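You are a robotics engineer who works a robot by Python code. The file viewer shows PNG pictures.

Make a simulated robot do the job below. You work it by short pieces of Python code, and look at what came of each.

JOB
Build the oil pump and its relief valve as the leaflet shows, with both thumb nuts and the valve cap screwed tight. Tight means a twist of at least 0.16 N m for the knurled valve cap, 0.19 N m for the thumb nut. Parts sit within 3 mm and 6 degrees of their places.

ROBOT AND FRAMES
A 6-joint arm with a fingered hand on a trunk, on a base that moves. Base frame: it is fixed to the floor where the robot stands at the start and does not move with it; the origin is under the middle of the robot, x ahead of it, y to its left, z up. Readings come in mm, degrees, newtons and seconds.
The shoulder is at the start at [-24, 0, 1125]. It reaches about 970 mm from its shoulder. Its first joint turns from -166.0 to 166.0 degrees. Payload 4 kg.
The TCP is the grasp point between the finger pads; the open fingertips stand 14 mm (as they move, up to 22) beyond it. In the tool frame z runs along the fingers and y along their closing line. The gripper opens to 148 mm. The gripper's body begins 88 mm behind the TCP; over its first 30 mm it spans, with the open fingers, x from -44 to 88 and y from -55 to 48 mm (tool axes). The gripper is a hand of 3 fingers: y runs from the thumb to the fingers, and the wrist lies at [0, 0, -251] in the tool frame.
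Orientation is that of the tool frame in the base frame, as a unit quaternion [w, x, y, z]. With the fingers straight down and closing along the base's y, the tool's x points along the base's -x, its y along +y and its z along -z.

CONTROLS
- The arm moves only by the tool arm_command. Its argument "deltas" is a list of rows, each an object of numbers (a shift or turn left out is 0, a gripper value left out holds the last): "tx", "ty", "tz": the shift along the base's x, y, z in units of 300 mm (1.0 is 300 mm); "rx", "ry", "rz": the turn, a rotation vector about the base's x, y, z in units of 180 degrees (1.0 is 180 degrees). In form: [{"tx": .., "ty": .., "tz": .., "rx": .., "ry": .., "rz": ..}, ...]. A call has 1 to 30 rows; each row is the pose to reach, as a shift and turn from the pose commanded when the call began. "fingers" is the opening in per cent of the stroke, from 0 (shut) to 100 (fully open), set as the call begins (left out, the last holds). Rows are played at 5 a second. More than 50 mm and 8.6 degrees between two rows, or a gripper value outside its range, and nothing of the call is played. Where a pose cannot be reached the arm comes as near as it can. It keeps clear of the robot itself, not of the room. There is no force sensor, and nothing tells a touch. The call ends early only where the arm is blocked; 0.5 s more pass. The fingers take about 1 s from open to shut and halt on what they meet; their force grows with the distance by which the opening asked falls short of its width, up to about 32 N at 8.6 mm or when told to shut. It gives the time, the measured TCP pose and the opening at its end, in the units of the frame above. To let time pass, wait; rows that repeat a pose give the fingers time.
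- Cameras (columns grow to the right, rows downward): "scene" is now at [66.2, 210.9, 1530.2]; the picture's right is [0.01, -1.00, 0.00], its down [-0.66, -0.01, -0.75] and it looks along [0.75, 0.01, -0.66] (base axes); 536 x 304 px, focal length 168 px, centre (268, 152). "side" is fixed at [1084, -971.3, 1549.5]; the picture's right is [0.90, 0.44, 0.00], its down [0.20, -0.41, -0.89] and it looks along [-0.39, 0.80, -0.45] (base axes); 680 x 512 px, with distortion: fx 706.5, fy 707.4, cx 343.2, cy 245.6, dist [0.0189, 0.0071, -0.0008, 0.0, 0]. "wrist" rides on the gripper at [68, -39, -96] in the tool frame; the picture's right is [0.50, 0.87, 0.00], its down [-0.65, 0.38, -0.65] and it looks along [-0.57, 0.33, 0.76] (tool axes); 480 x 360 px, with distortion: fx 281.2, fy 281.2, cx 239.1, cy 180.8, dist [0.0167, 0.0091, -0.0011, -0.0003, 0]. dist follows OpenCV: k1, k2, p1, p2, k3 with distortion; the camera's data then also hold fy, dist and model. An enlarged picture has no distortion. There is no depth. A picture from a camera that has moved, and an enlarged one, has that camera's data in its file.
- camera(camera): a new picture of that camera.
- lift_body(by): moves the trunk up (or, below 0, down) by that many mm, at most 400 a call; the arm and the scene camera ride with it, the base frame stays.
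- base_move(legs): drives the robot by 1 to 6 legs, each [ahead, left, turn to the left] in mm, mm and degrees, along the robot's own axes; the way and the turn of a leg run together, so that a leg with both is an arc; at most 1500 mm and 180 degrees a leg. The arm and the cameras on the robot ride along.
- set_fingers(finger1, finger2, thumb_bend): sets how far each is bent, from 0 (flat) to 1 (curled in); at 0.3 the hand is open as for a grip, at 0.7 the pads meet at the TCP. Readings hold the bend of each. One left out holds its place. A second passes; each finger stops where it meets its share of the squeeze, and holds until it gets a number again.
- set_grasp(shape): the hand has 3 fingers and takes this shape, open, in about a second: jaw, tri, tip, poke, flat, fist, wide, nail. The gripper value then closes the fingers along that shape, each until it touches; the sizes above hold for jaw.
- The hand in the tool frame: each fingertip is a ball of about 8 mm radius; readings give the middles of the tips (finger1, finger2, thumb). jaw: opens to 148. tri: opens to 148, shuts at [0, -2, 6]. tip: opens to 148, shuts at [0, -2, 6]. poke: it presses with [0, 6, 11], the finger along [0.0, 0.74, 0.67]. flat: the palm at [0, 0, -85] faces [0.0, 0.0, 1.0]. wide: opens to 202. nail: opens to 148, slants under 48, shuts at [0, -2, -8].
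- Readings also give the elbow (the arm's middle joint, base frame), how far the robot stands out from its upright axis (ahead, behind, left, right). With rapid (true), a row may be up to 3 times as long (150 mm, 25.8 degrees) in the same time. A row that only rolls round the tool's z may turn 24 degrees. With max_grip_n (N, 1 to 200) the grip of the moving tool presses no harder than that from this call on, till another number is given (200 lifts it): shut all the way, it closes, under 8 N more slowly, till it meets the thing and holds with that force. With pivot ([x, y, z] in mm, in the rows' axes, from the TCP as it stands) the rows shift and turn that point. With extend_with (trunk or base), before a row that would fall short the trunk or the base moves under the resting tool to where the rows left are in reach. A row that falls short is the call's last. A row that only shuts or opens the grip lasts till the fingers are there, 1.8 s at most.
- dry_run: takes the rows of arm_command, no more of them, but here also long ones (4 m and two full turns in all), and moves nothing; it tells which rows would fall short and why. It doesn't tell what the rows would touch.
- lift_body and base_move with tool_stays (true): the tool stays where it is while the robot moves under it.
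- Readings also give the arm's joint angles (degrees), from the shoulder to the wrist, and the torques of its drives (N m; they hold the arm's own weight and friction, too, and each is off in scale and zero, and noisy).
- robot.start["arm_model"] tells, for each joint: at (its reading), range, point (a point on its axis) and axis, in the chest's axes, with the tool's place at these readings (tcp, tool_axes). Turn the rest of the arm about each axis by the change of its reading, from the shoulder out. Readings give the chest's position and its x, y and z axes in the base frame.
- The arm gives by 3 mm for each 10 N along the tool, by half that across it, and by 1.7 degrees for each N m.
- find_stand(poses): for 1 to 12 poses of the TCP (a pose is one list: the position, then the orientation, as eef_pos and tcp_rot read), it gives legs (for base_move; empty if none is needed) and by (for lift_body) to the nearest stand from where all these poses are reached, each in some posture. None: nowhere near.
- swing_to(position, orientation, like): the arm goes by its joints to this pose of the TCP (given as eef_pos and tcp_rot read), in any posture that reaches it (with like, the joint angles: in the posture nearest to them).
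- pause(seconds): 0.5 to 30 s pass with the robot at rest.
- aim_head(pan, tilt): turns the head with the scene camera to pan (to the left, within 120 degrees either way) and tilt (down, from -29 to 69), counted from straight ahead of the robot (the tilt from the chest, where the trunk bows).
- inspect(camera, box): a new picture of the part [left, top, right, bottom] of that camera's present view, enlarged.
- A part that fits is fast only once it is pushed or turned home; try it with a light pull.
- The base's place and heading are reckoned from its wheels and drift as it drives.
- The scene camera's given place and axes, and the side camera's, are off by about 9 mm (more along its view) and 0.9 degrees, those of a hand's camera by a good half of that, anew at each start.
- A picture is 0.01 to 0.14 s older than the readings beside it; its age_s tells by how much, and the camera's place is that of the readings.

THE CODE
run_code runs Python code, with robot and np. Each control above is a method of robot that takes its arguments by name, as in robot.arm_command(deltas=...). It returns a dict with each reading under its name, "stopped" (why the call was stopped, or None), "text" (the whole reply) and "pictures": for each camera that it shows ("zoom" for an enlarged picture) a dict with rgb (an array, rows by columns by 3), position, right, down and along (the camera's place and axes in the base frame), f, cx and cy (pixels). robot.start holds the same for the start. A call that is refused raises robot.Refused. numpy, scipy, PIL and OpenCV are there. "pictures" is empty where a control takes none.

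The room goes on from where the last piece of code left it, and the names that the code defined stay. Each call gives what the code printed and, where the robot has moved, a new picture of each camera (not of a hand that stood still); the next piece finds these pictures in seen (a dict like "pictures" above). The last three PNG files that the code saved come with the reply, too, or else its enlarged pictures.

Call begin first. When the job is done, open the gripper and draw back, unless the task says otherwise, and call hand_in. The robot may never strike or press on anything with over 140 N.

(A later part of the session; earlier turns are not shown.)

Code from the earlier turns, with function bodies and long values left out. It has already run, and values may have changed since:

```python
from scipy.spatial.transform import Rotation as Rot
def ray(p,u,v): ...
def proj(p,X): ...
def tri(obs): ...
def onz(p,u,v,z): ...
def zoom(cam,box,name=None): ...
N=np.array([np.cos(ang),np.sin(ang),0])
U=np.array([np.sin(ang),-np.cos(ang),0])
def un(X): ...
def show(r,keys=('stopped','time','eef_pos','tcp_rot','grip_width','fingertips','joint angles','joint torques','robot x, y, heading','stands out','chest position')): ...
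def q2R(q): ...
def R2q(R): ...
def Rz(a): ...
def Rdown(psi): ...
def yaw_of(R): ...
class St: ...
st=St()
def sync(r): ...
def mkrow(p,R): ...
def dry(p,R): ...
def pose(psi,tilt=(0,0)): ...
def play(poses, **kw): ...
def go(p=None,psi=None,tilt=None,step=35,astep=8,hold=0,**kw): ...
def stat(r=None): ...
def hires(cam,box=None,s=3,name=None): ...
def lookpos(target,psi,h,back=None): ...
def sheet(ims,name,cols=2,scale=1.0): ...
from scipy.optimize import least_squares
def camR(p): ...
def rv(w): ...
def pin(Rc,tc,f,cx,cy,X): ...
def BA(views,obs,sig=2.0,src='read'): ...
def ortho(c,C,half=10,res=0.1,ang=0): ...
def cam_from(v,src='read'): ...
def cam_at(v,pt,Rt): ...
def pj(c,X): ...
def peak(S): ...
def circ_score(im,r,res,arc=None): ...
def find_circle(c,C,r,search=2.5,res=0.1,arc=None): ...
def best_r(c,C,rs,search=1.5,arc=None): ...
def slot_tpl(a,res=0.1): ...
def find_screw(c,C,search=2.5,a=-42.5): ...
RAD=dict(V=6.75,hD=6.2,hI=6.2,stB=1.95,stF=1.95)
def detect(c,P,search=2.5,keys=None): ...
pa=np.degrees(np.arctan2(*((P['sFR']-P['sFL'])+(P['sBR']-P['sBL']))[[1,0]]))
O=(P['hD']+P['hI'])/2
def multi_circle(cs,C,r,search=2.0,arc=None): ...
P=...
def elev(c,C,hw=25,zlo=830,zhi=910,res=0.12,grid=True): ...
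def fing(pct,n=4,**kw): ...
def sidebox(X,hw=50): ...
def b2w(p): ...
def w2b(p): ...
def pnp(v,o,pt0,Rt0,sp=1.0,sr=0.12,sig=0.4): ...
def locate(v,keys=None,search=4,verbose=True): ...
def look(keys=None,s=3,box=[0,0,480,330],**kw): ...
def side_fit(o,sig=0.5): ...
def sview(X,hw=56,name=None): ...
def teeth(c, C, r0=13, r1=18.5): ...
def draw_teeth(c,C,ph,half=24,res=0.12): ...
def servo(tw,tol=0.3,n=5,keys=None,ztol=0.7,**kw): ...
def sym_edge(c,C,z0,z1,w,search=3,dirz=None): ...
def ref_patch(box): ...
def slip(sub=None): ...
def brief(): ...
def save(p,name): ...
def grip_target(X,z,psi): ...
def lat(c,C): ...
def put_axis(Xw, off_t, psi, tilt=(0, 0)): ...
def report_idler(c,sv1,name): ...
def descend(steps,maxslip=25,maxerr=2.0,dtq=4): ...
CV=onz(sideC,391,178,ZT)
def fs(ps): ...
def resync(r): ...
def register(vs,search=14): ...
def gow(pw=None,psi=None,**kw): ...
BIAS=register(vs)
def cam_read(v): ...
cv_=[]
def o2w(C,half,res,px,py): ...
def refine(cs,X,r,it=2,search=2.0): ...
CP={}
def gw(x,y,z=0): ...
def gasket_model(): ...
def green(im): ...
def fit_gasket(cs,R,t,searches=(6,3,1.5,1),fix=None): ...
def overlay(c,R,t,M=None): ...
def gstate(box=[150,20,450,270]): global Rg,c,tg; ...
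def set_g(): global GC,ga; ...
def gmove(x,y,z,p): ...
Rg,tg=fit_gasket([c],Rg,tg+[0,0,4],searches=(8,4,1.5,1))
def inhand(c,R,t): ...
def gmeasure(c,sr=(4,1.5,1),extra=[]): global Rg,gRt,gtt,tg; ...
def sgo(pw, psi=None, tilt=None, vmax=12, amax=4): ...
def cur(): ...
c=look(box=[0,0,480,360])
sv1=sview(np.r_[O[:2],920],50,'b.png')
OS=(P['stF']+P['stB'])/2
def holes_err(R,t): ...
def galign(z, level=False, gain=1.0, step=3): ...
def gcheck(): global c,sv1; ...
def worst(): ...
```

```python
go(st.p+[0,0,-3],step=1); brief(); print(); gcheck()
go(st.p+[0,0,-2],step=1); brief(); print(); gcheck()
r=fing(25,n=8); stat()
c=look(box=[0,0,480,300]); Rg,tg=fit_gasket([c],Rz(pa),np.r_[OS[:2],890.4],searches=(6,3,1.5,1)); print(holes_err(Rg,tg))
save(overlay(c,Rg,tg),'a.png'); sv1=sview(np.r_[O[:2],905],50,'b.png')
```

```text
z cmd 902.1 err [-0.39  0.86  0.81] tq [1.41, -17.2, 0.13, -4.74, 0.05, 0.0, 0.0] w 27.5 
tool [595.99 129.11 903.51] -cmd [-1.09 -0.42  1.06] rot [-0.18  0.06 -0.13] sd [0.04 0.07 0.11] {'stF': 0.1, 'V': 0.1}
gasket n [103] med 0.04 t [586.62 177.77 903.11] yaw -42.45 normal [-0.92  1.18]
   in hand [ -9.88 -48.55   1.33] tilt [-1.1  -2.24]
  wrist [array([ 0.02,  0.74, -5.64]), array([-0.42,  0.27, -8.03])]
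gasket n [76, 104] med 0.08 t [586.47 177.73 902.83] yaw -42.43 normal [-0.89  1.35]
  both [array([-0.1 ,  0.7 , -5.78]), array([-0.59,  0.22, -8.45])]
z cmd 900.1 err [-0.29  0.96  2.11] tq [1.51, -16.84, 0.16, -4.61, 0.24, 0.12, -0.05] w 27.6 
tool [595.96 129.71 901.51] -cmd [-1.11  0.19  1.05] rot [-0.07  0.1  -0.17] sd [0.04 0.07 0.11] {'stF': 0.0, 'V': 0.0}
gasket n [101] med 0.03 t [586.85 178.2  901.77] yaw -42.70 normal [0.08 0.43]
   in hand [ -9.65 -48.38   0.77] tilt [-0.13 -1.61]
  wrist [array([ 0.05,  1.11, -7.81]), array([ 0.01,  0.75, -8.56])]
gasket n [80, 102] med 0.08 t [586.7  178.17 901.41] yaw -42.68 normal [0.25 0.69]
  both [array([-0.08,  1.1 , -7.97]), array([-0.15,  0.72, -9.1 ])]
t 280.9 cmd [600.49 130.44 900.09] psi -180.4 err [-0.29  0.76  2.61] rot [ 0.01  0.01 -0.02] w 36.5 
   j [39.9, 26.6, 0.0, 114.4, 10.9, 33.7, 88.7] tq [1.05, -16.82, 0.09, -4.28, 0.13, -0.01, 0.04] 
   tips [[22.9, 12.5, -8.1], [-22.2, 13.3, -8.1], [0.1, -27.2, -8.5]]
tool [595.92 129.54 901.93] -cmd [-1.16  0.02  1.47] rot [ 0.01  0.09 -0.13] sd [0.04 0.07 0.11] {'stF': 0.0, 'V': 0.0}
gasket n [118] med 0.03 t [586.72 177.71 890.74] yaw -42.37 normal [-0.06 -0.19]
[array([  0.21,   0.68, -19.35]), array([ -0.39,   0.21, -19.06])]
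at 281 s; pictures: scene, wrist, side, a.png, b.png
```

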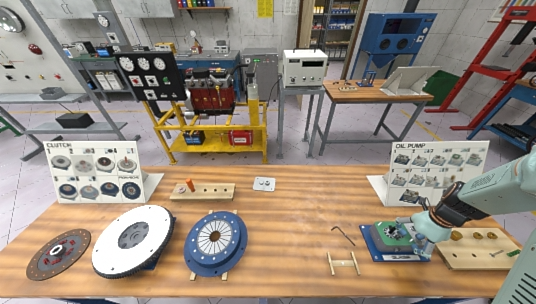

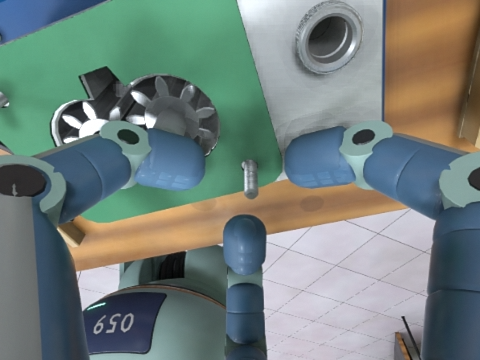

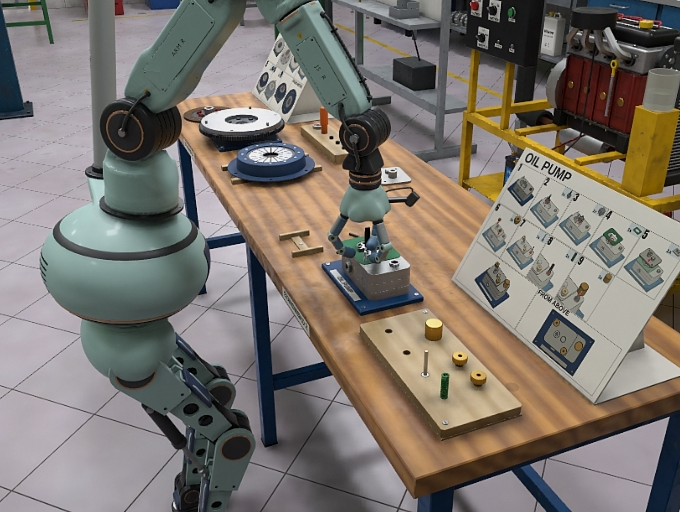

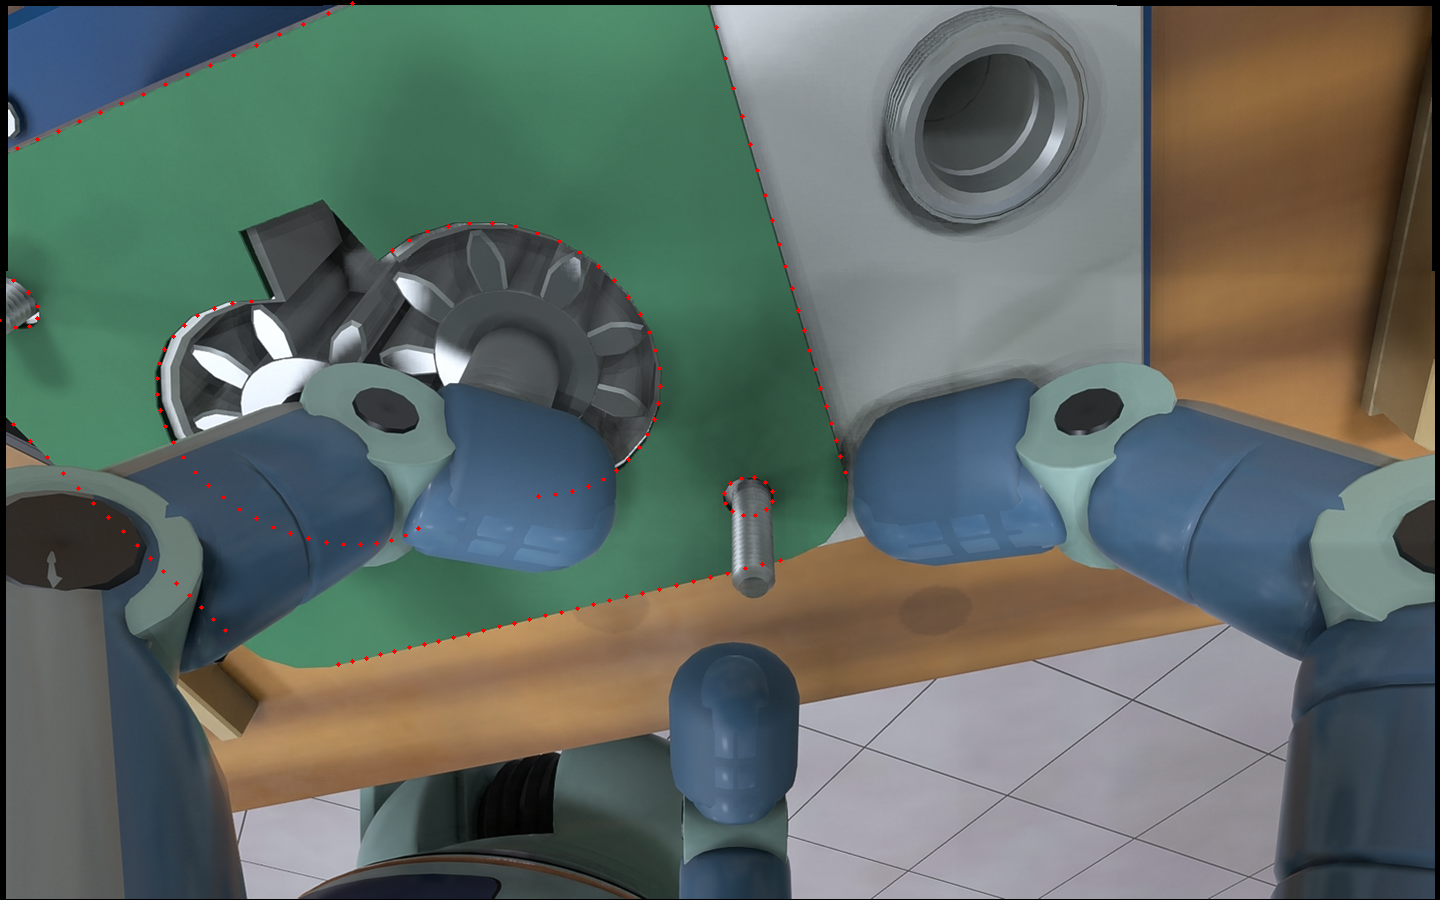

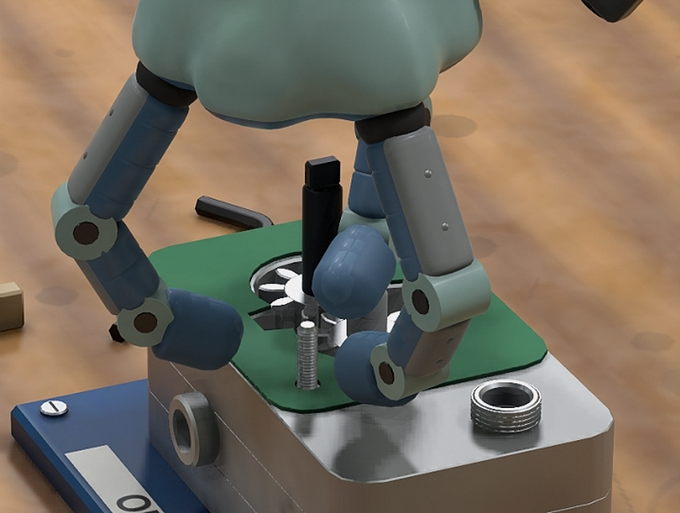

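```python
go(st.p+[0,0,12],step=3); go(st.p+[0,0,70],step=12,tilt=(0,0))
r=robot.set_grasp(shape='tri'); st.r=r
gow(lookpos(np.r_[O[:2],890],-110,90),psi=-110,hold=1)
c=look(box=[0,0,480,330]); sv1=sview(np.r_[O[:2],900],50,'b.png')
Rg,tg=fit_gasket([c,sv1],Rg,tg,searches=(2,1)); print(holes_err(Rg,tg))
print(multi_circle([c,sv1],P['idT'],4.85))
save(ortho(c,np.r_[O[:2],890.5],70,0.16,pa),'a.png')
gow(np.r_[(U*200+N*560)[:2],990],psi=-40)
gow(lookpos(CV,40,90),psi=40,hold=1); stat()
cv_.append(cam_read(hires('wrist',[60,0,420,270],3)))
gow(lookpos(CV,-100,90)+[0,0,20],psi=-100,hold=1); stat()
cv_.append(cam_read(hires('wrist',[60,0,420,270],3)))
print(best_r(cv_[1],CP['bI'],np.arange(8.5,9.6,0.1)))
CR=dict(h1=3.68,h2=3.68,bD=6.52,bI=9.0)
# small bundle adjustment: features and per-view shifts
for it in range(2):
    ob=[{k:pj(cc,find_circle(cc,CP[k],CR[k],2)[0]) for k in CP} for cc in cv_]
    ks=list(CP)
    def f(x):
        X=x[:12].reshape(4,3); d=x[12:].reshape(-1,6); res=[]
        for cc,o,dd in zip(cv_,ob,d):
            res+= [((pin(rv(dd[:3])@camR(cc),cc['position']+dd[3:],cc['f'],cc['cx'],cc['cy'],X)-np.array([o[k] for k in ks]))/0.3).ravel(),dd[:3]/np.radians(0.08),dd[3:]/0.6]
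        return np.concatenate(res)
    s=least_squares(f,np.r_[np.array([CP[k] for k in ks]).ravel(),np.zeros(6*len(cv_))],loss='soft_l1',x_scale='jac'); CP=dict(zip(ks,s.x[:12].reshape(4,3)))
print(s.cost,CP)
CC=(CP['h1']+CP['h2'])/2; ca=np.degrees(np.arctan2(*(CP['h1']-CP['h2'])[[1,0]]))+np.degrees(np.arctan2(29.92,40.88)); print(CC,ca)
for k in CP: print(k,Rz(-ca)@(CP[k]-CC))
```

```text
tool [576.33 238.6  979.4 ] -cmd [-0.35  0.28  0.04] rot [-0.23 -0.18 -0.17] sd [0.11 0.13 0.19] {'sBL': 0.6, 'sBR': 0.3, 'sFL': 0.5, 'tBL': 0.1, 'stB': 0.1, 'V': 0.0, 'cap': 0.3}
gasket n [174, 160] med 0.18 t [586.4  177.94 890.24] yaw -42.29 normal [0.08 0.08]
[array([ -0.04,   0.93, -19.64]), array([ -0.79,   0.43, -19.77])]
(array([598.77, 166.65, 903.35]), array([0.01, 0.01]))
t 292.3 cmd [409.85 646.74 911.99] psi 40.0 err [2.05 0.86 1.91] rot [ 0.15 -0.07 -0.04] w 146.8 
   j [-19.2, 46.3, 0.0, 68.9, -2.8, 57.5, -62.5] tq [-0.43, -23.99, 0.17, -6.49, 0.08, 0.11, -0.03] 
   tips [[71.3, 40.7, 5.7], [-70.2, 40.7, 6.3], [0.1, -81.4, 5.9]]
t 295.7 cmd [409.8  764.49 931.99] psi -100.0 err [ -1.1  -24.59  -3.19] rot [ 0.28 -0.52 27.22] w 146.8 
   j [-22.5, 74.8, 0.0, 7.4, -3.1, 90.2, 52.0] tq [-1.16, -28.11, 0.13, -7.11, 0.09, 0.0, 0.0] 
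   tips [[71.3, 40.7, 5.7], [-70.2, 40.7, 6.3], [0.1, -81.4, 5.9]]
[(8.5, 2.33), (8.6, 2.55), (8.7, 2.8), (8.8, 3.32), (8.9, 3.76), (9.0, 3.77), (9.1, 3.42), (9.2, 3.08), (9.3, 2.85), (9.4, 2.71), (9.5, 2.6)]
11.767524792553962 {'h1': array([417.16, 769.9 , 826.2 ]), 'h2': array([424.04, 668.7 , 825.99]), 'bI': array([410.39, 731.47, 837.17]), 'bD': array([430.83, 707.19, 844.97])}
[420.6 719.3 826.1] 130.09438806335368
h1 [ 40.93 -29.95   0.1 ]
h2 [-40.93  29.95  -0.1 ]
bI [15.88 -0.03 11.07]
bD [-15.86  -0.03  18.88]
at 296 s; pictures: scene, wrist, side, b.png, a.png
```

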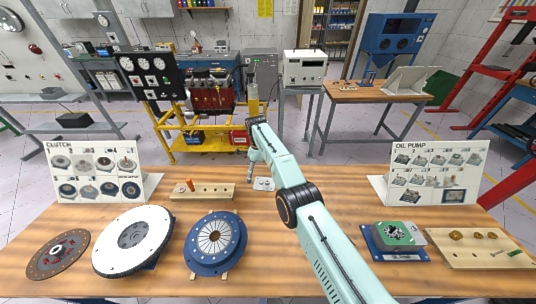

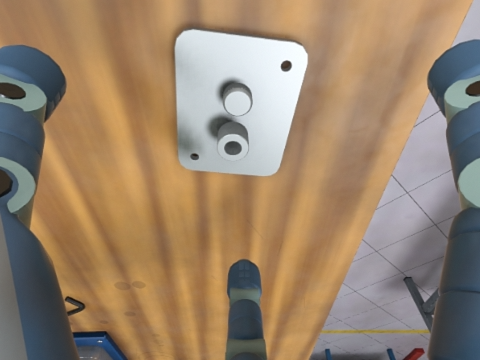

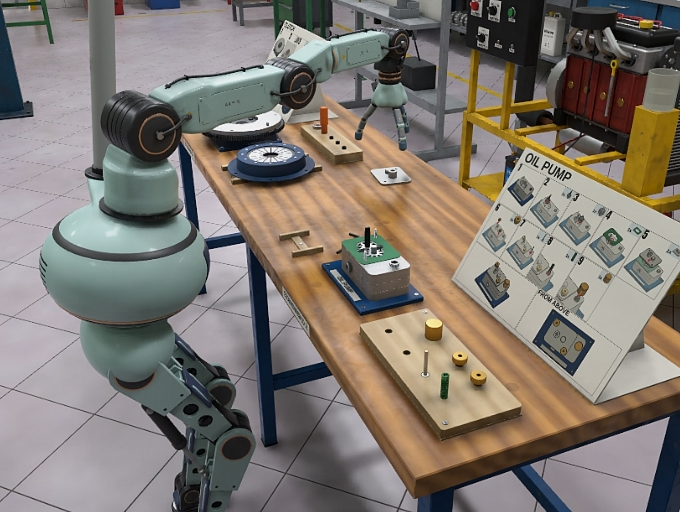

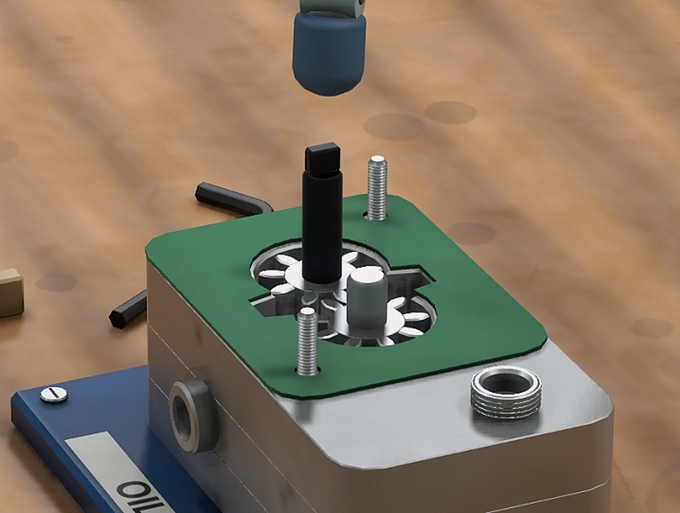

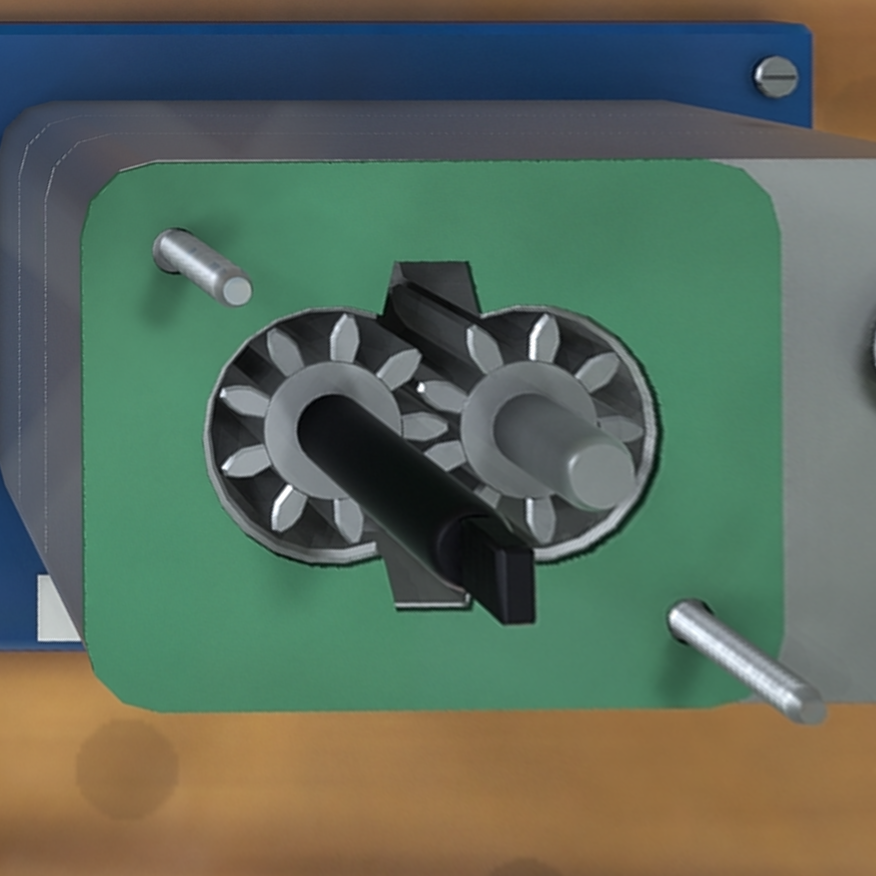

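```python
print(st.r['text'][:600])
resync(st.r); print(st.p,st.psi,st.tilt)
_play=play
def play(poses,**kw):
    r=_play(poses,**kw)
    e=np.linalg.norm(np.array(r['eef_pos'])-st.p); a=np.degrees(Rot.from_matrix(q2R(r['tcp_rot'])@st.R.T).magnitude())
    if e>9 or a>4: print(r['text'][:500]); raise RuntimeError('short by %.1f mm %.1f deg'%(e,a))
    return r
go(st.p+[0,-25,0],tilt=(0,0),hold=1); stat()
gow(np.r_[CP['bD'][:2],900],psi=40,hold=1); stat()
errs=[]
for d in [(0,-10,0),(0,10,-10),(10,0,0),(-10,0,-5)]:
    go(st.p+d,hold=1); stat(); errs.append(np.array(st.r['eef_pos'])-st.p)
print(np.mean(errs,0))
```

```text
time: 295.7
eef_pos: [408.7, 739.9, 928.8]
tcp_rot: [0.001, 0.593, 0.805, 0.005]
grip_width: 146.8
shape: tri
bend: [0.29, 0.3, 0.31]
fingertips: [[71.3, 40.7, 5.7], [-70.2, 40.7, 6.3], [0.1, -81.4, 5.9]]
joint angles: [-22.5, 74.8, 0.0, 7.4, -3.1, 90.2, 52.0]
joint torques: [-1.16, -28.11, 0.13, -7.11, 0.09, 0.0, 0.0]
elbow: [282.7, 415.8, 1135.3]
out of reach, approached as far as the arm can: row 15 (row 15: the arm is stretched; short by 5.0 mm and 4.0 degrees)
joints allow a turn about the tool's z of: [120.0, -220.0]
trunk travel left (down, up): [-275.0, 42.0]
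robot x, y, heading: [168.
[408.7 739.9 928.8] -72.75413505620767 [ 0.39 -0.43]
t 296.6 cmd [408.7 714.9 928.8] psi -72.8 err [ 2.7 -0.8 -0.7] rot [-0.09  0.07 -0.  ] w 146.8 
   j [-21.5, 59.2, 0.0, 40.5, -2.9, 73.4, 51.8] tq [-1.13, -26.11, 0.21, -6.88, 0.07, 0.04, 0.01] 
   tips [[71.3, 40.7, 5.7], [-70.2, 40.7, 6.3], [0.1, -81.4, 5.9]]
t 299.9 cmd [434.85 707.41 898.99] psi 40.0 err [0.85 1.19 0.11] rot [-0.22 -0.08  0.22] w 146.8 
   j [-19.4, 62.0, 0.0, 39.4, -2.7, 71.7, -63.1] tq [-1.06, -27.04, 0.29, -7.0, -0.04, 0.01, 0.06] 
   tips [[71.3, 40.7, 5.7], [-70.2, 40.7, 6.3], [0.1, -81.4, 5.9]]
t 300.6 cmd [434.85 697.41 898.99] psi 40.0 err [0.85 1.09 1.31] rot [-0.22 -0.08 -0.04] w 146.8 
   j [-19.1, 59.3, 0.0, 45.0, -2.7, 68.8, -63.1] tq [-0.78, -26.76, 0.27, -7.21, -0.03, 0.03, 0.07] 
   tips [[71.3, 40.7, 5.7], [-70.2, 40.7, 6.3], [0.1, -81.4, 5.9]]
t 301.3 cmd [434.85 707.41 888.99] psi 40.0 err [-0.45  1.09  2.11] rot [-0.25  0.03 -0.15] w 146.8 
   j [-19.4, 62.5, 0.0, 40.0, -2.8, 70.6, -62.8] tq [-0.94, -26.05, 0.27, -7.09, 0.05, -0.01, -0.02] 
   tips [[71.3, 40.7, 5.7], [-70.2, 40.7, 6.3], [0.1, -81.4, 5.9]]
t 301.9 cmd [444.85 707.41 888.99] psi 40.0 err [0.65 1.09 0.61] rot [-0.15  0.07  0.11] w 146.8 
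   j [-18.6, 64.0, 0.0, 36.7, -2.6, 72.3, -63.8] tq [-0.95, -26.88, 0.13, -6.76, 0.01, 0.0, 0.04] 
   tips [[71.3, 40.7, 5.7], [-70.2, 40.7, 6.3], [0.1, -81.4, 5.9]]
t 302.5 cmd [434.85 707.41 883.99] psi 40.0 err [1.15 0.79 0.61] rot [-0.22 -0.08 -0.25] w 146.8 
   j [-19.3, 63.3, 0.0, 39.2, -2.8, 70.5, -62.9] tq [-1.11, -27.22, 0.04, -6.55, -0.03, 0.0, 0.07] 
   tips [[71.3, 40.7, 5.7], [-70.2, 40.7, 6.3], [0.1, -81.4, 5.9]]
[0.55 1.02 1.16]
at 302 s; pictures: scene, wrist, side
```

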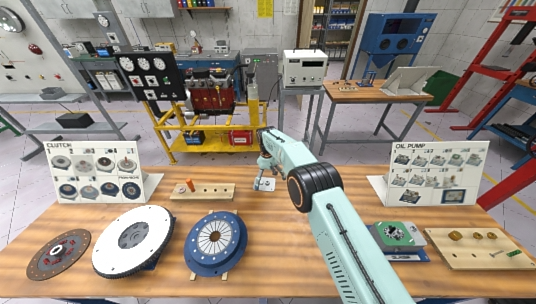

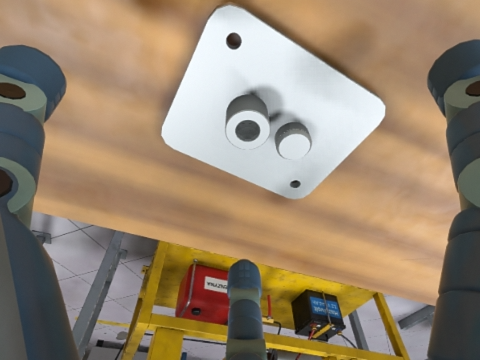

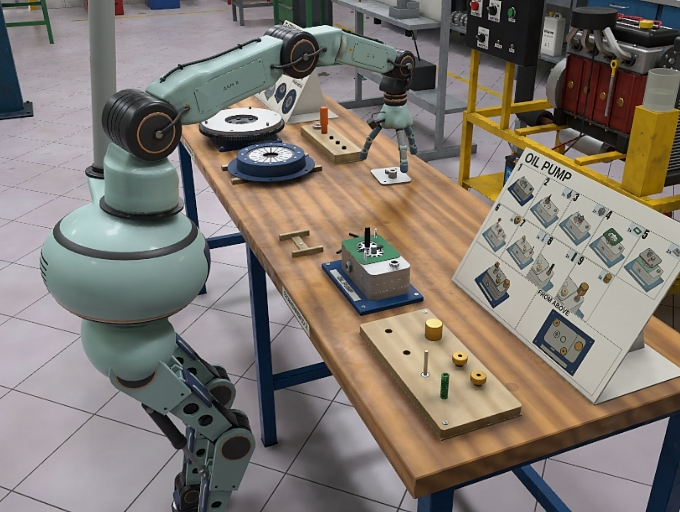

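```python
BIAS=np.array([0.5,1.0,1.1])
for k in CP: P['c'+k]=CP[k]; RAD['c'+k]=CR[k]
CK=['c'+k for k in CP]
fing(28)
T=grip_target(CP['bD'],844.5,40)
gow(T+[0,0,15],step=10); c=look(CK)
gow(T,step=4,hold=1)
c=servo(T,tol=0.45,n=6,keys=CK)
save(c,'a.png'); sview(CP['bD'],45,'b.png');
```

```text
tool [431.18 706.93 859.44] -cmd [0.1  1.16 1.04] rot [-0.2  -0.11 -0.15] sd [0.06 0.08 0.15] {'ch1': 0.2, 'ch2': 0.0, 'cbI': 0.1, 'cbD': 0.2}
tool [430.57 706.29 844.63] -cmd [-0.51  0.52  1.23] rot [-0.18 -0.18 -0.16] sd [0.04 0.08 0.13] {'ch1': 0.1, 'ch2': 0.1, 'cbI': 0.0, 'cbD': 0.1}
tool [431.14 706.82 844.07] -cmd [-0.95  0.58  0.8 ] rot [-0.25 -0.12 -0.17] sd [0.04 0.08 0.13] {'ch1': 0.1, 'ch2': 0.1, 'cbI': 0.1, 'cbD': 0.2}
servo err [-0.44  0.05 -0.43]
at 308 s; pictures: scene, wrist, side, a.png, b.png
```

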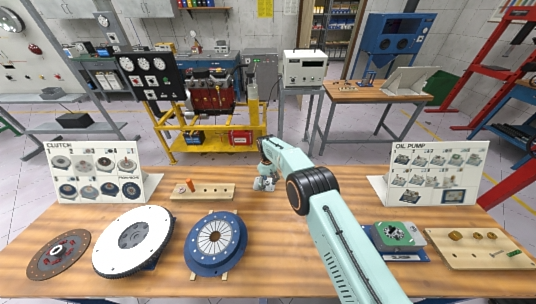

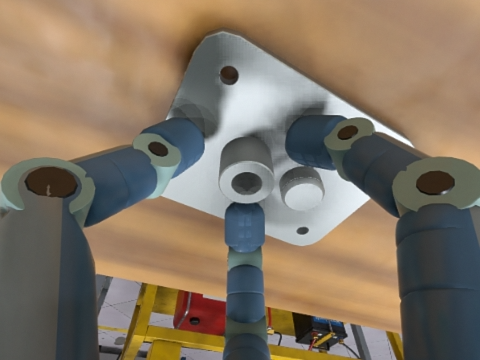

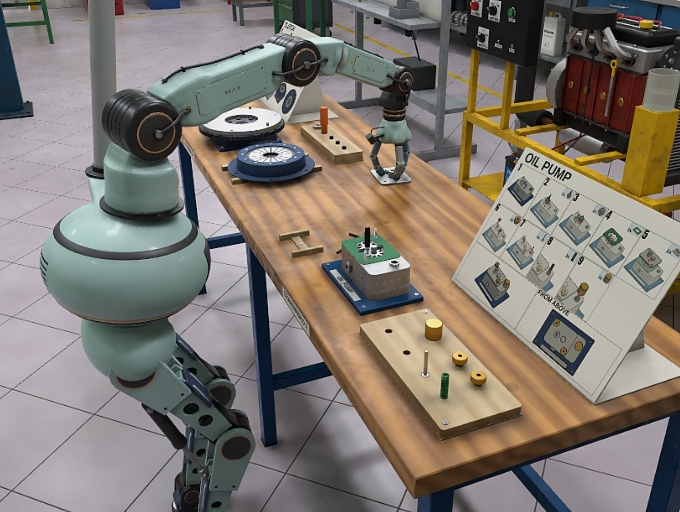

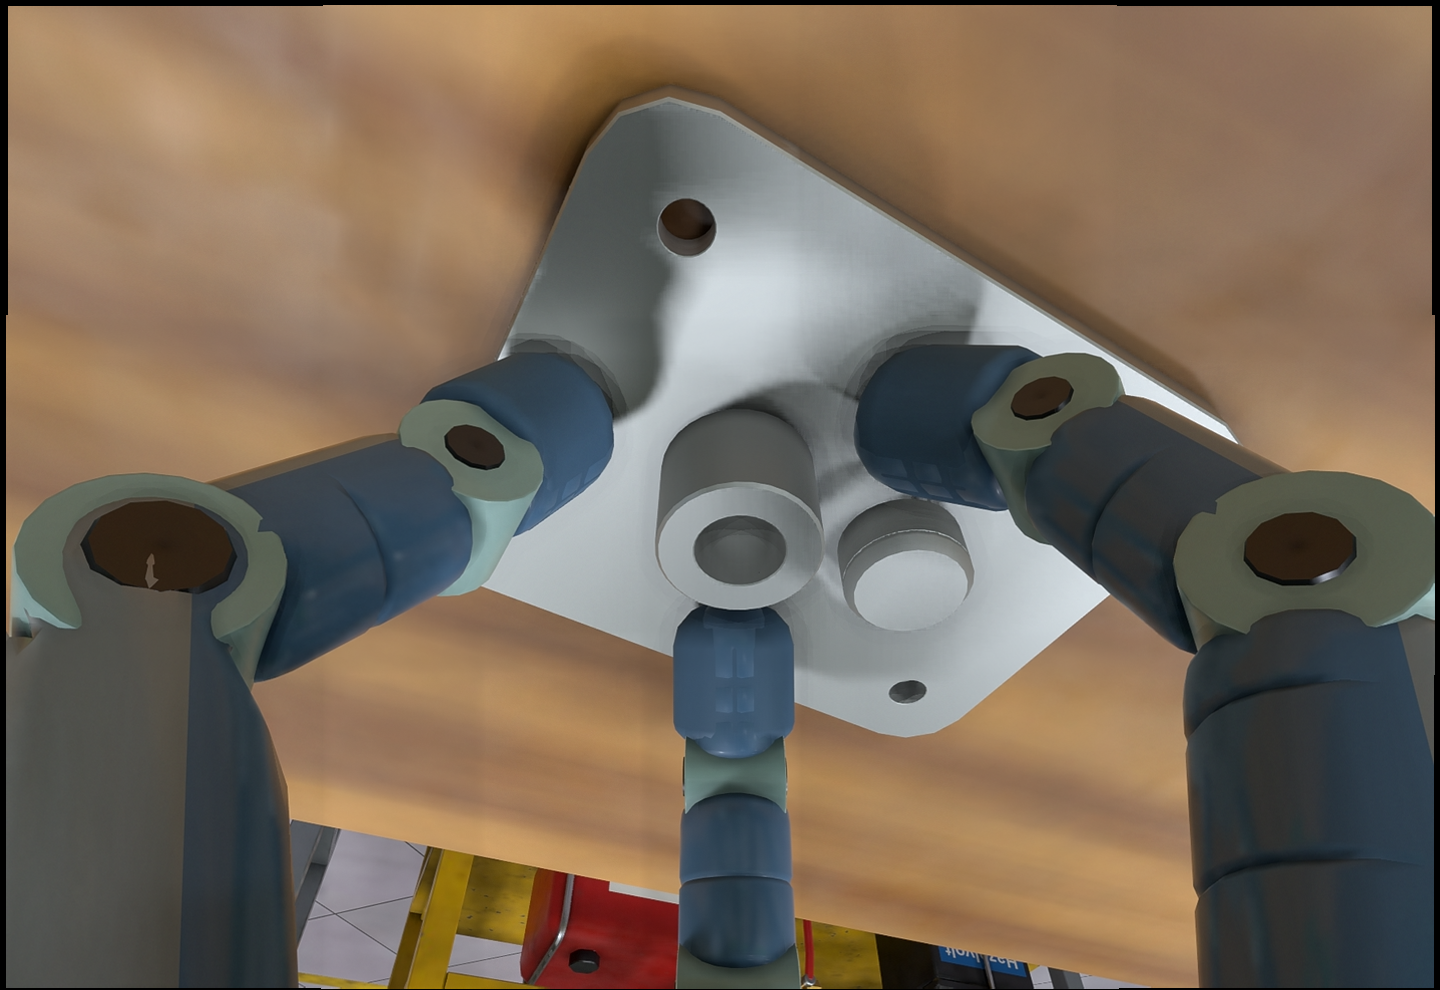

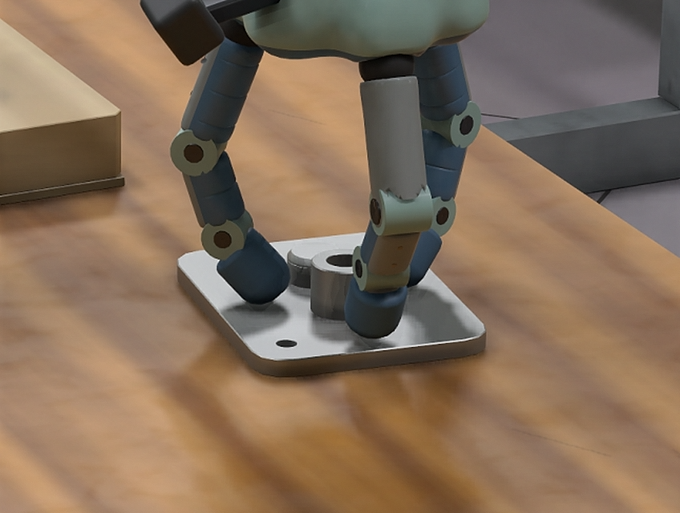

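```python
CM=dict(h1=np.array([40.9,-29.93,0]),h2=np.array([-40.9,29.93,0]),bI=np.array([15.86,0,11.05]),bD=np.array([-15.86,0,18.9]))
def fit_cover(cs,R,t,searches=(3,1),thr=2.5):
    for S in searches:
        ob=[]
        for i,cc in enumerate(cs):
            Hh,Ww=cc['rgb'].shape[:2]
            for k in CM:
                X0=t+R@CM[k]; uv=pj(cc,X0)
                if not(15<uv[0]<Ww-15 and 15<uv[1]<Hh-15): continue
                X,s=find_circle(cc,X0,CR[k],S)
                if s>thr and np.abs(X-X0).max()<S-0.1: ob.append((i,k,pj(cc,X),s))
        def f(x):
            Rn=rv(x[:3])@R; tn=t+x[3:]
            return np.concatenate([(pj(cs[i],tn+Rn@CM[k])-uv)/0.4 for i,k,uv,s in ob]+[x[:3]/0.05,x[3:]/4])
        s=least_squares(f,np.zeros(6),loss='soft_l1',x_scale=[0.01]*3+[1]*3); R=rv(s.x[:3])@R; t=t+s.x[3:]
    e=np.linalg.norm(s.fun[:-6].reshape(-1,2),axis=1)*0.4
    print('cover',[(o[0],o[1],round(float(x),1)) for o,x in zip(ob,e)],'t',t,'yaw %.2f'%np.degrees(np.arctan2(R[1,0],R[0,0])),'normal',np.degrees(R[:2,2]))
    return R,t
def cmeasure(c,searches=(3,1)):
    global Rc_,tc_,cRt,ctt
    pt,Rt=c['tool']; Rc_,tc_=fit_cover([c],Rt@cRt,pt+Rt@ctt,searches); cRt,ctt=inhand(c,Rc_,tc_)
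    print('   in hand: boss',ctt+cRt@CM['bD'],'tilt',np.degrees(cRt[:2,2]),'yaw %.2f'%np.degrees(np.arctan2(cRt[1,0],cRt[0,0])))
cRt,ctt=inhand(c,Rz(ca),CC); cmeasure(c)
r=fing(0,n=5,max_grip_n=25); stat()
c=cam_read(hires('wrist',[160,30,400,270],4)); cmeasure(c)
go(st.p+[0,0,15],step=4,hold=1); stat()
c=cam_read(hires('wrist',[160,30,400,270],4)); cmeasure(c)
st.r=robot.pause(seconds=3)
c=cam_read(hires('wrist',[160,30,400,270],4)); cmeasure(c)
save(c,'a.png'); sview(CP['bD'],45,'b.png');
```

```text
cover [(0, 'h1', 0.0), (0, 'h2', 0.0), (0, 'bI', 0.1), (0, 'bD', 0.1)] t [420.57 719.19 826.26] yaw 130.07 normal [ 0.11 -0.02]
   in hand: boss [ 0.1   0.38 -1.07] tilt [-0.01 -0.36] yaw 89.75
t 310.1 cmd [435.26 707.09 842.91] psi 40.0 err [ 1.64 -0.39 -0.61] rot [-0.11 -0.04 -0.25] w 20.5 
   j [-19.2, 66.3, 0.0, 39.9, -2.8, 66.8, -62.9] tq [-0.84, -27.67, 0.25, -6.92, -0.07, 0.0, 0.02] 
   tips [[13.4, 7.6, 5.6], [-14.4, 7.8, 6.2], [0.2, -16.5, 5.2]]
cover [(0, 'h1', 0.1), (0, 'h2', 0.1), (0, 'bI', 0.2), (0, 'bD', 0.1)] t [422.96 718.33 826.6 ] yaw 130.85 normal [ 0.13 -0.01]
   in hand: boss [-0.87 -0.57 -1.75] tilt [-0.05 -0.25] yaw 88.99
t 311.5 cmd [435.26 707.09 857.91] psi 40.0 err [-0.66  1.21 -0.21] rot [-0.22 -0.08 -0.25] w 21.3 
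   j [-19.3, 65.2, 0.0, 39.7, -2.8, 68.2, -62.8] tq [-0.94, -28.4, 0.37, -7.64, 0.04, 0.07, 0.04] 
   tips [[13.8, 6.9, 6.5], [-15.3, 9.7, 6.2], [-0.8, -15.2, 3.7]]
cover [(0, 'h2', 0.0), (0, 'bI', 0.0), (0, 'bD', 0.0)] t [421.42 719.45 840.75] yaw 132.30 normal [-5.06  2.81]
   in hand: boss [-0.36  1.47 -2.48] tilt [2.07 5.06] yaw 87.55
cover [] t [421.43 719.45 840.71] yaw 132.30 normal [-5.06  2.8 ]
   in hand: boss [-0.36  1.47 -2.48] tilt [2.07 5.06] yaw 87.55
at 315 s; pictures: scene, wrist, side, a.png, b.png
```

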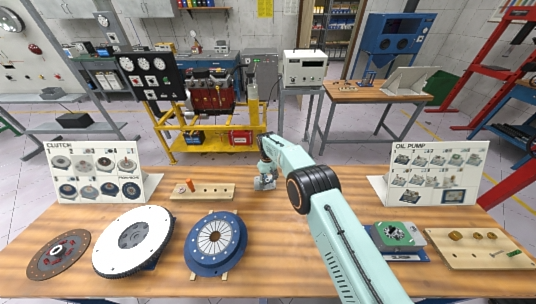

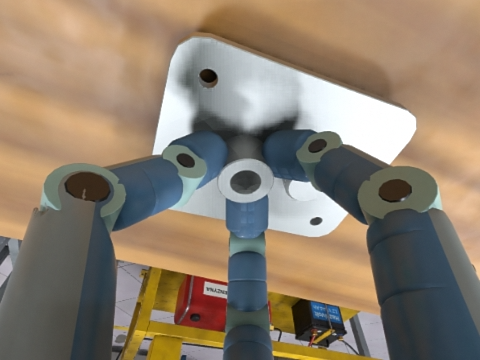

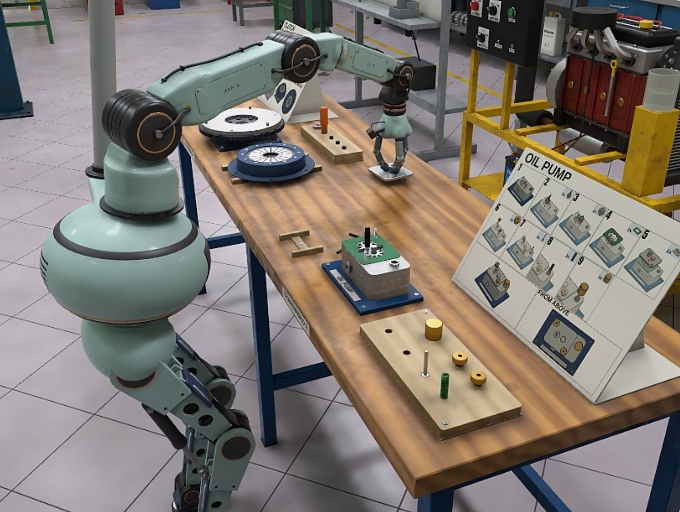

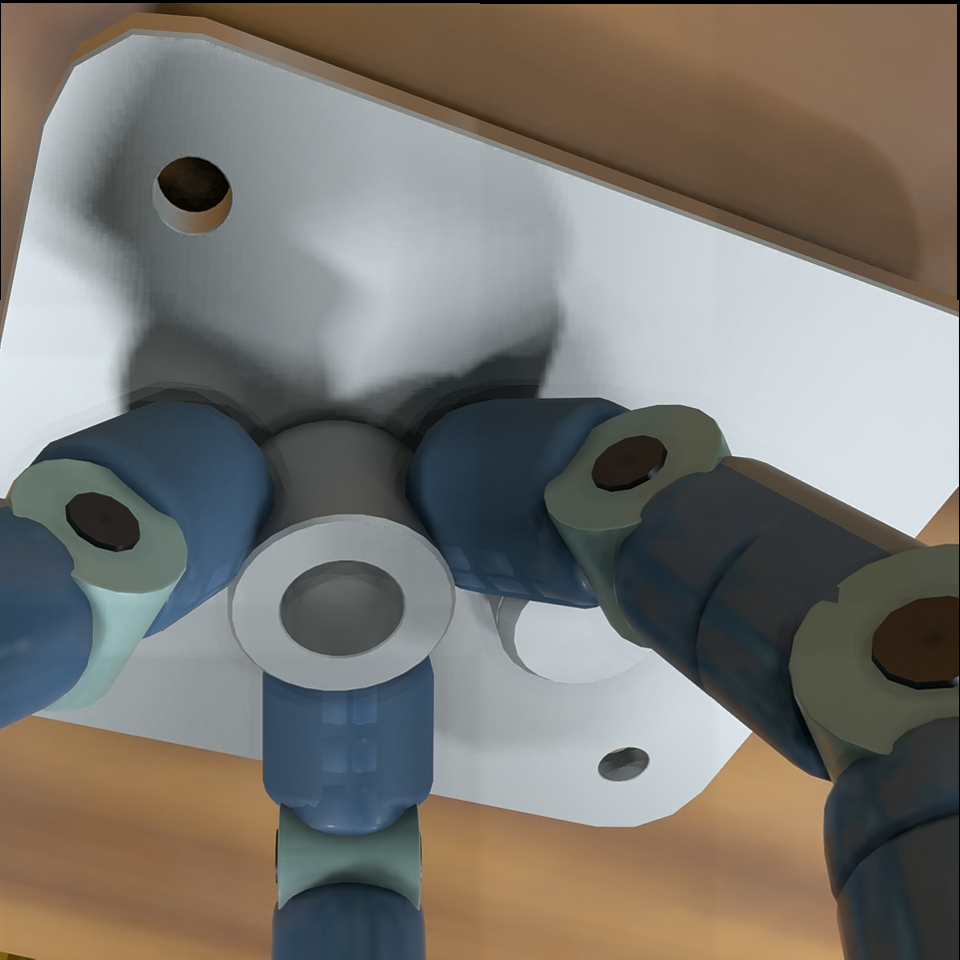

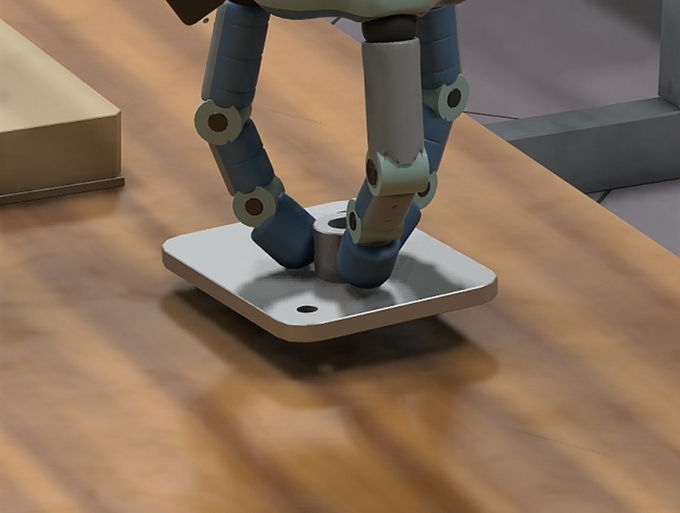

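```python
def cover_from_clicks(obs,R,t):
    def f(x):
        Rn=rv(x[:3])@R; tn=t+x[3:]
        return np.concatenate([(pj(cc,tn+Rn@CM[k])-np.array(uv)) for cc,k,uv in obs]+[x[:3]/0.5,x[3:]/30])
    s=least_squares(f,np.zeros(6),x_scale=[0.01]*3+[1]*3); return rv(s.x[:3])@R,t+s.x[3:]
Rc_,tc_=cover_from_clicks([(c,'h2',(193,195)),(c,'bD',(342,608)),(c,'h1',(624,764)),(c,'bI',(578,625))],Rc_,tc_)
cRt,ctt=inhand(c,Rc_,tc_); cmeasure(c)
for i in range(3):
    st.r=robot.pause(seconds=1); print(st.r['time'],st.r['grip_width'],st.r['fingertips'])
    c=cam_read(hires('wrist',[160,30,400,270],4)); cmeasure(c,(4,1))
save(c,'a.png')
```

```text
cover [(0, 'h1', 0.0), (0, 'h2', 0.0), (0, 'bD', 0.0)] t [419.86 716.48 840.55] yaw 139.69 normal [-3.61  0.07]
   in hand: boss [ 0.93 -0.63 -1.63] tilt [2.72 2.04] yaw 80.16
315.5 19.6 [[14.6, 8.3, 6.3], [-10.8, 10.2, 5.2], [0.0, -17.4, 4.9]]
cover [(0, 'h2', 0.0), (0, 'bD', 0.0)] t [418.81 714.76 839.09] yaw 145.10 normal [-5.34  0.06]
   in hand: boss [ 1.83 -0.56 -0.56] tilt [4.04 3.14] yaw 74.75
316.5 20.6 [[13.9, 6.7, 6.3], [-12.5, 7.4, 5.0], [-0.9, -17.5, 4.9]]
cover [(0, 'h2', 0.0), (0, 'bD', 0.0)] t [419.69 714.91 839.88] yaw 142.91 normal [-4.26 -0.1 ]
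   in hand: boss [ 1.4  -1.45 -1.09] tilt [3.32 2.33] yaw 76.95
317.5 20.7 [[14.4, 8.3, 5.4], [-12.5, 7.4, 5.0], [-0.9, -17.5, 4.9]]
cover [(0, 'h1', 0.0), (0, 'h2', 0.0), (0, 'bD', 0.0)] t [419.96 715.21 840.41] yaw 142.11 normal [-4.56 -0.99]
   in hand: boss [ 1.48 -1.61 -1.51] tilt [4.11 1.84] yaw 77.74
at 318 s; pictures: scene, wrist, side, a.png
```

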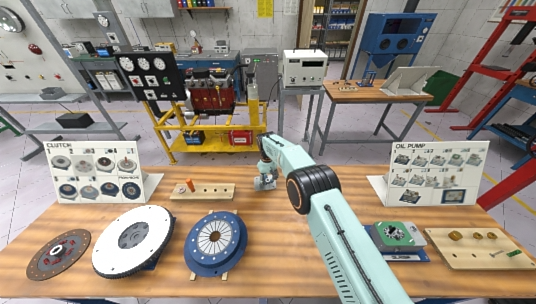

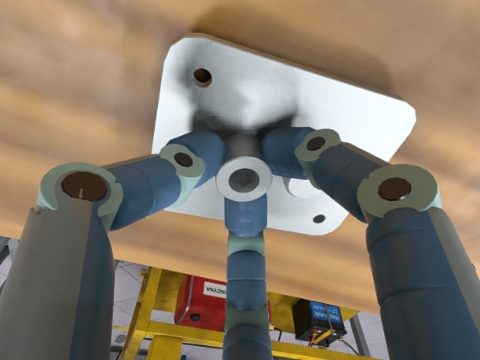

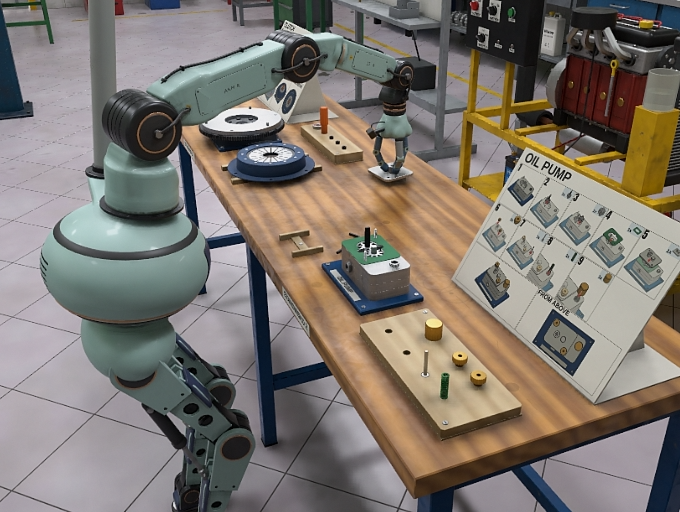

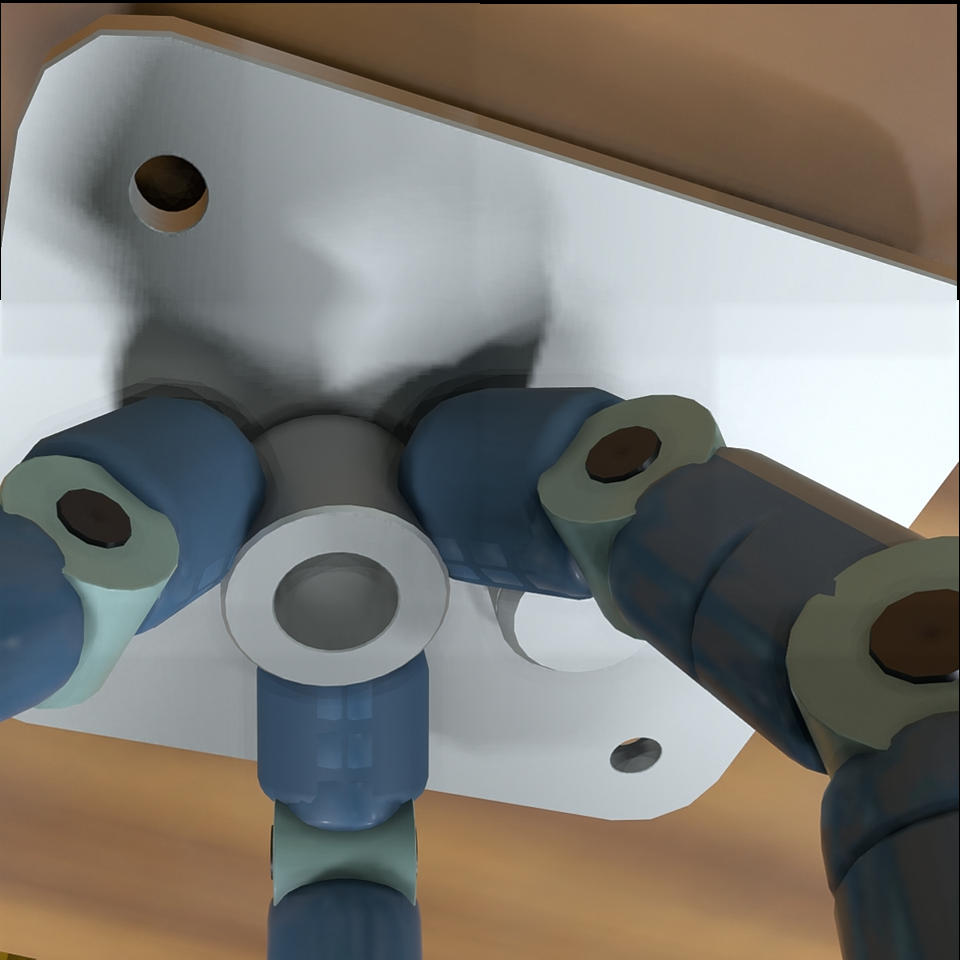

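```python
go(st.p+[0,0,-14.5],step=2.5,hold=1); brief()
fing(28,max_grip_n=200)
c=cam_read(hires('wrist',[120,0,420,270],3))
pt,Rt=c['tool']
Rc_,tc_=fit_cover([c],Rz(141),np.r_[tc_[:2],826.1],(6,3,1)); cRt,ctt=inhand(c,Rc_,tc_); cmeasure(c)
save(overlay(c,Rc_,tc_,np.array(list(CM.values()))),'a.png')
```

```text
z cmd 843.4 err [-0.26  1.11  1.29] tq [-0.81, -28.23, 0.08, -6.82, 0.04, -0.08, 0.02] w 20.5 cover [(0, 'h1', 0.0), (0, 'h2', 0.1), (0, 'bI', 0.1), (0, 'bD', 0.1)] t [421.36 715.22 826.8 ] yaw 140.26 normal [ 0.15 -0.05]
cover [(0, 'h1', 0.0), (0, 'h2', 0.1), (0, 'bI', 0.1), (0, 'bD', 0.1)] t [421.36 715.22 826.8 ] yaw 140.26 normal [ 0.15 -0.05]
   in hand: boss [ 0.35 -2.32 -1.01] tilt [-0.02 -0.25] yaw 79.69
at 321 s; pictures: scene, wrist, side, a.png
```

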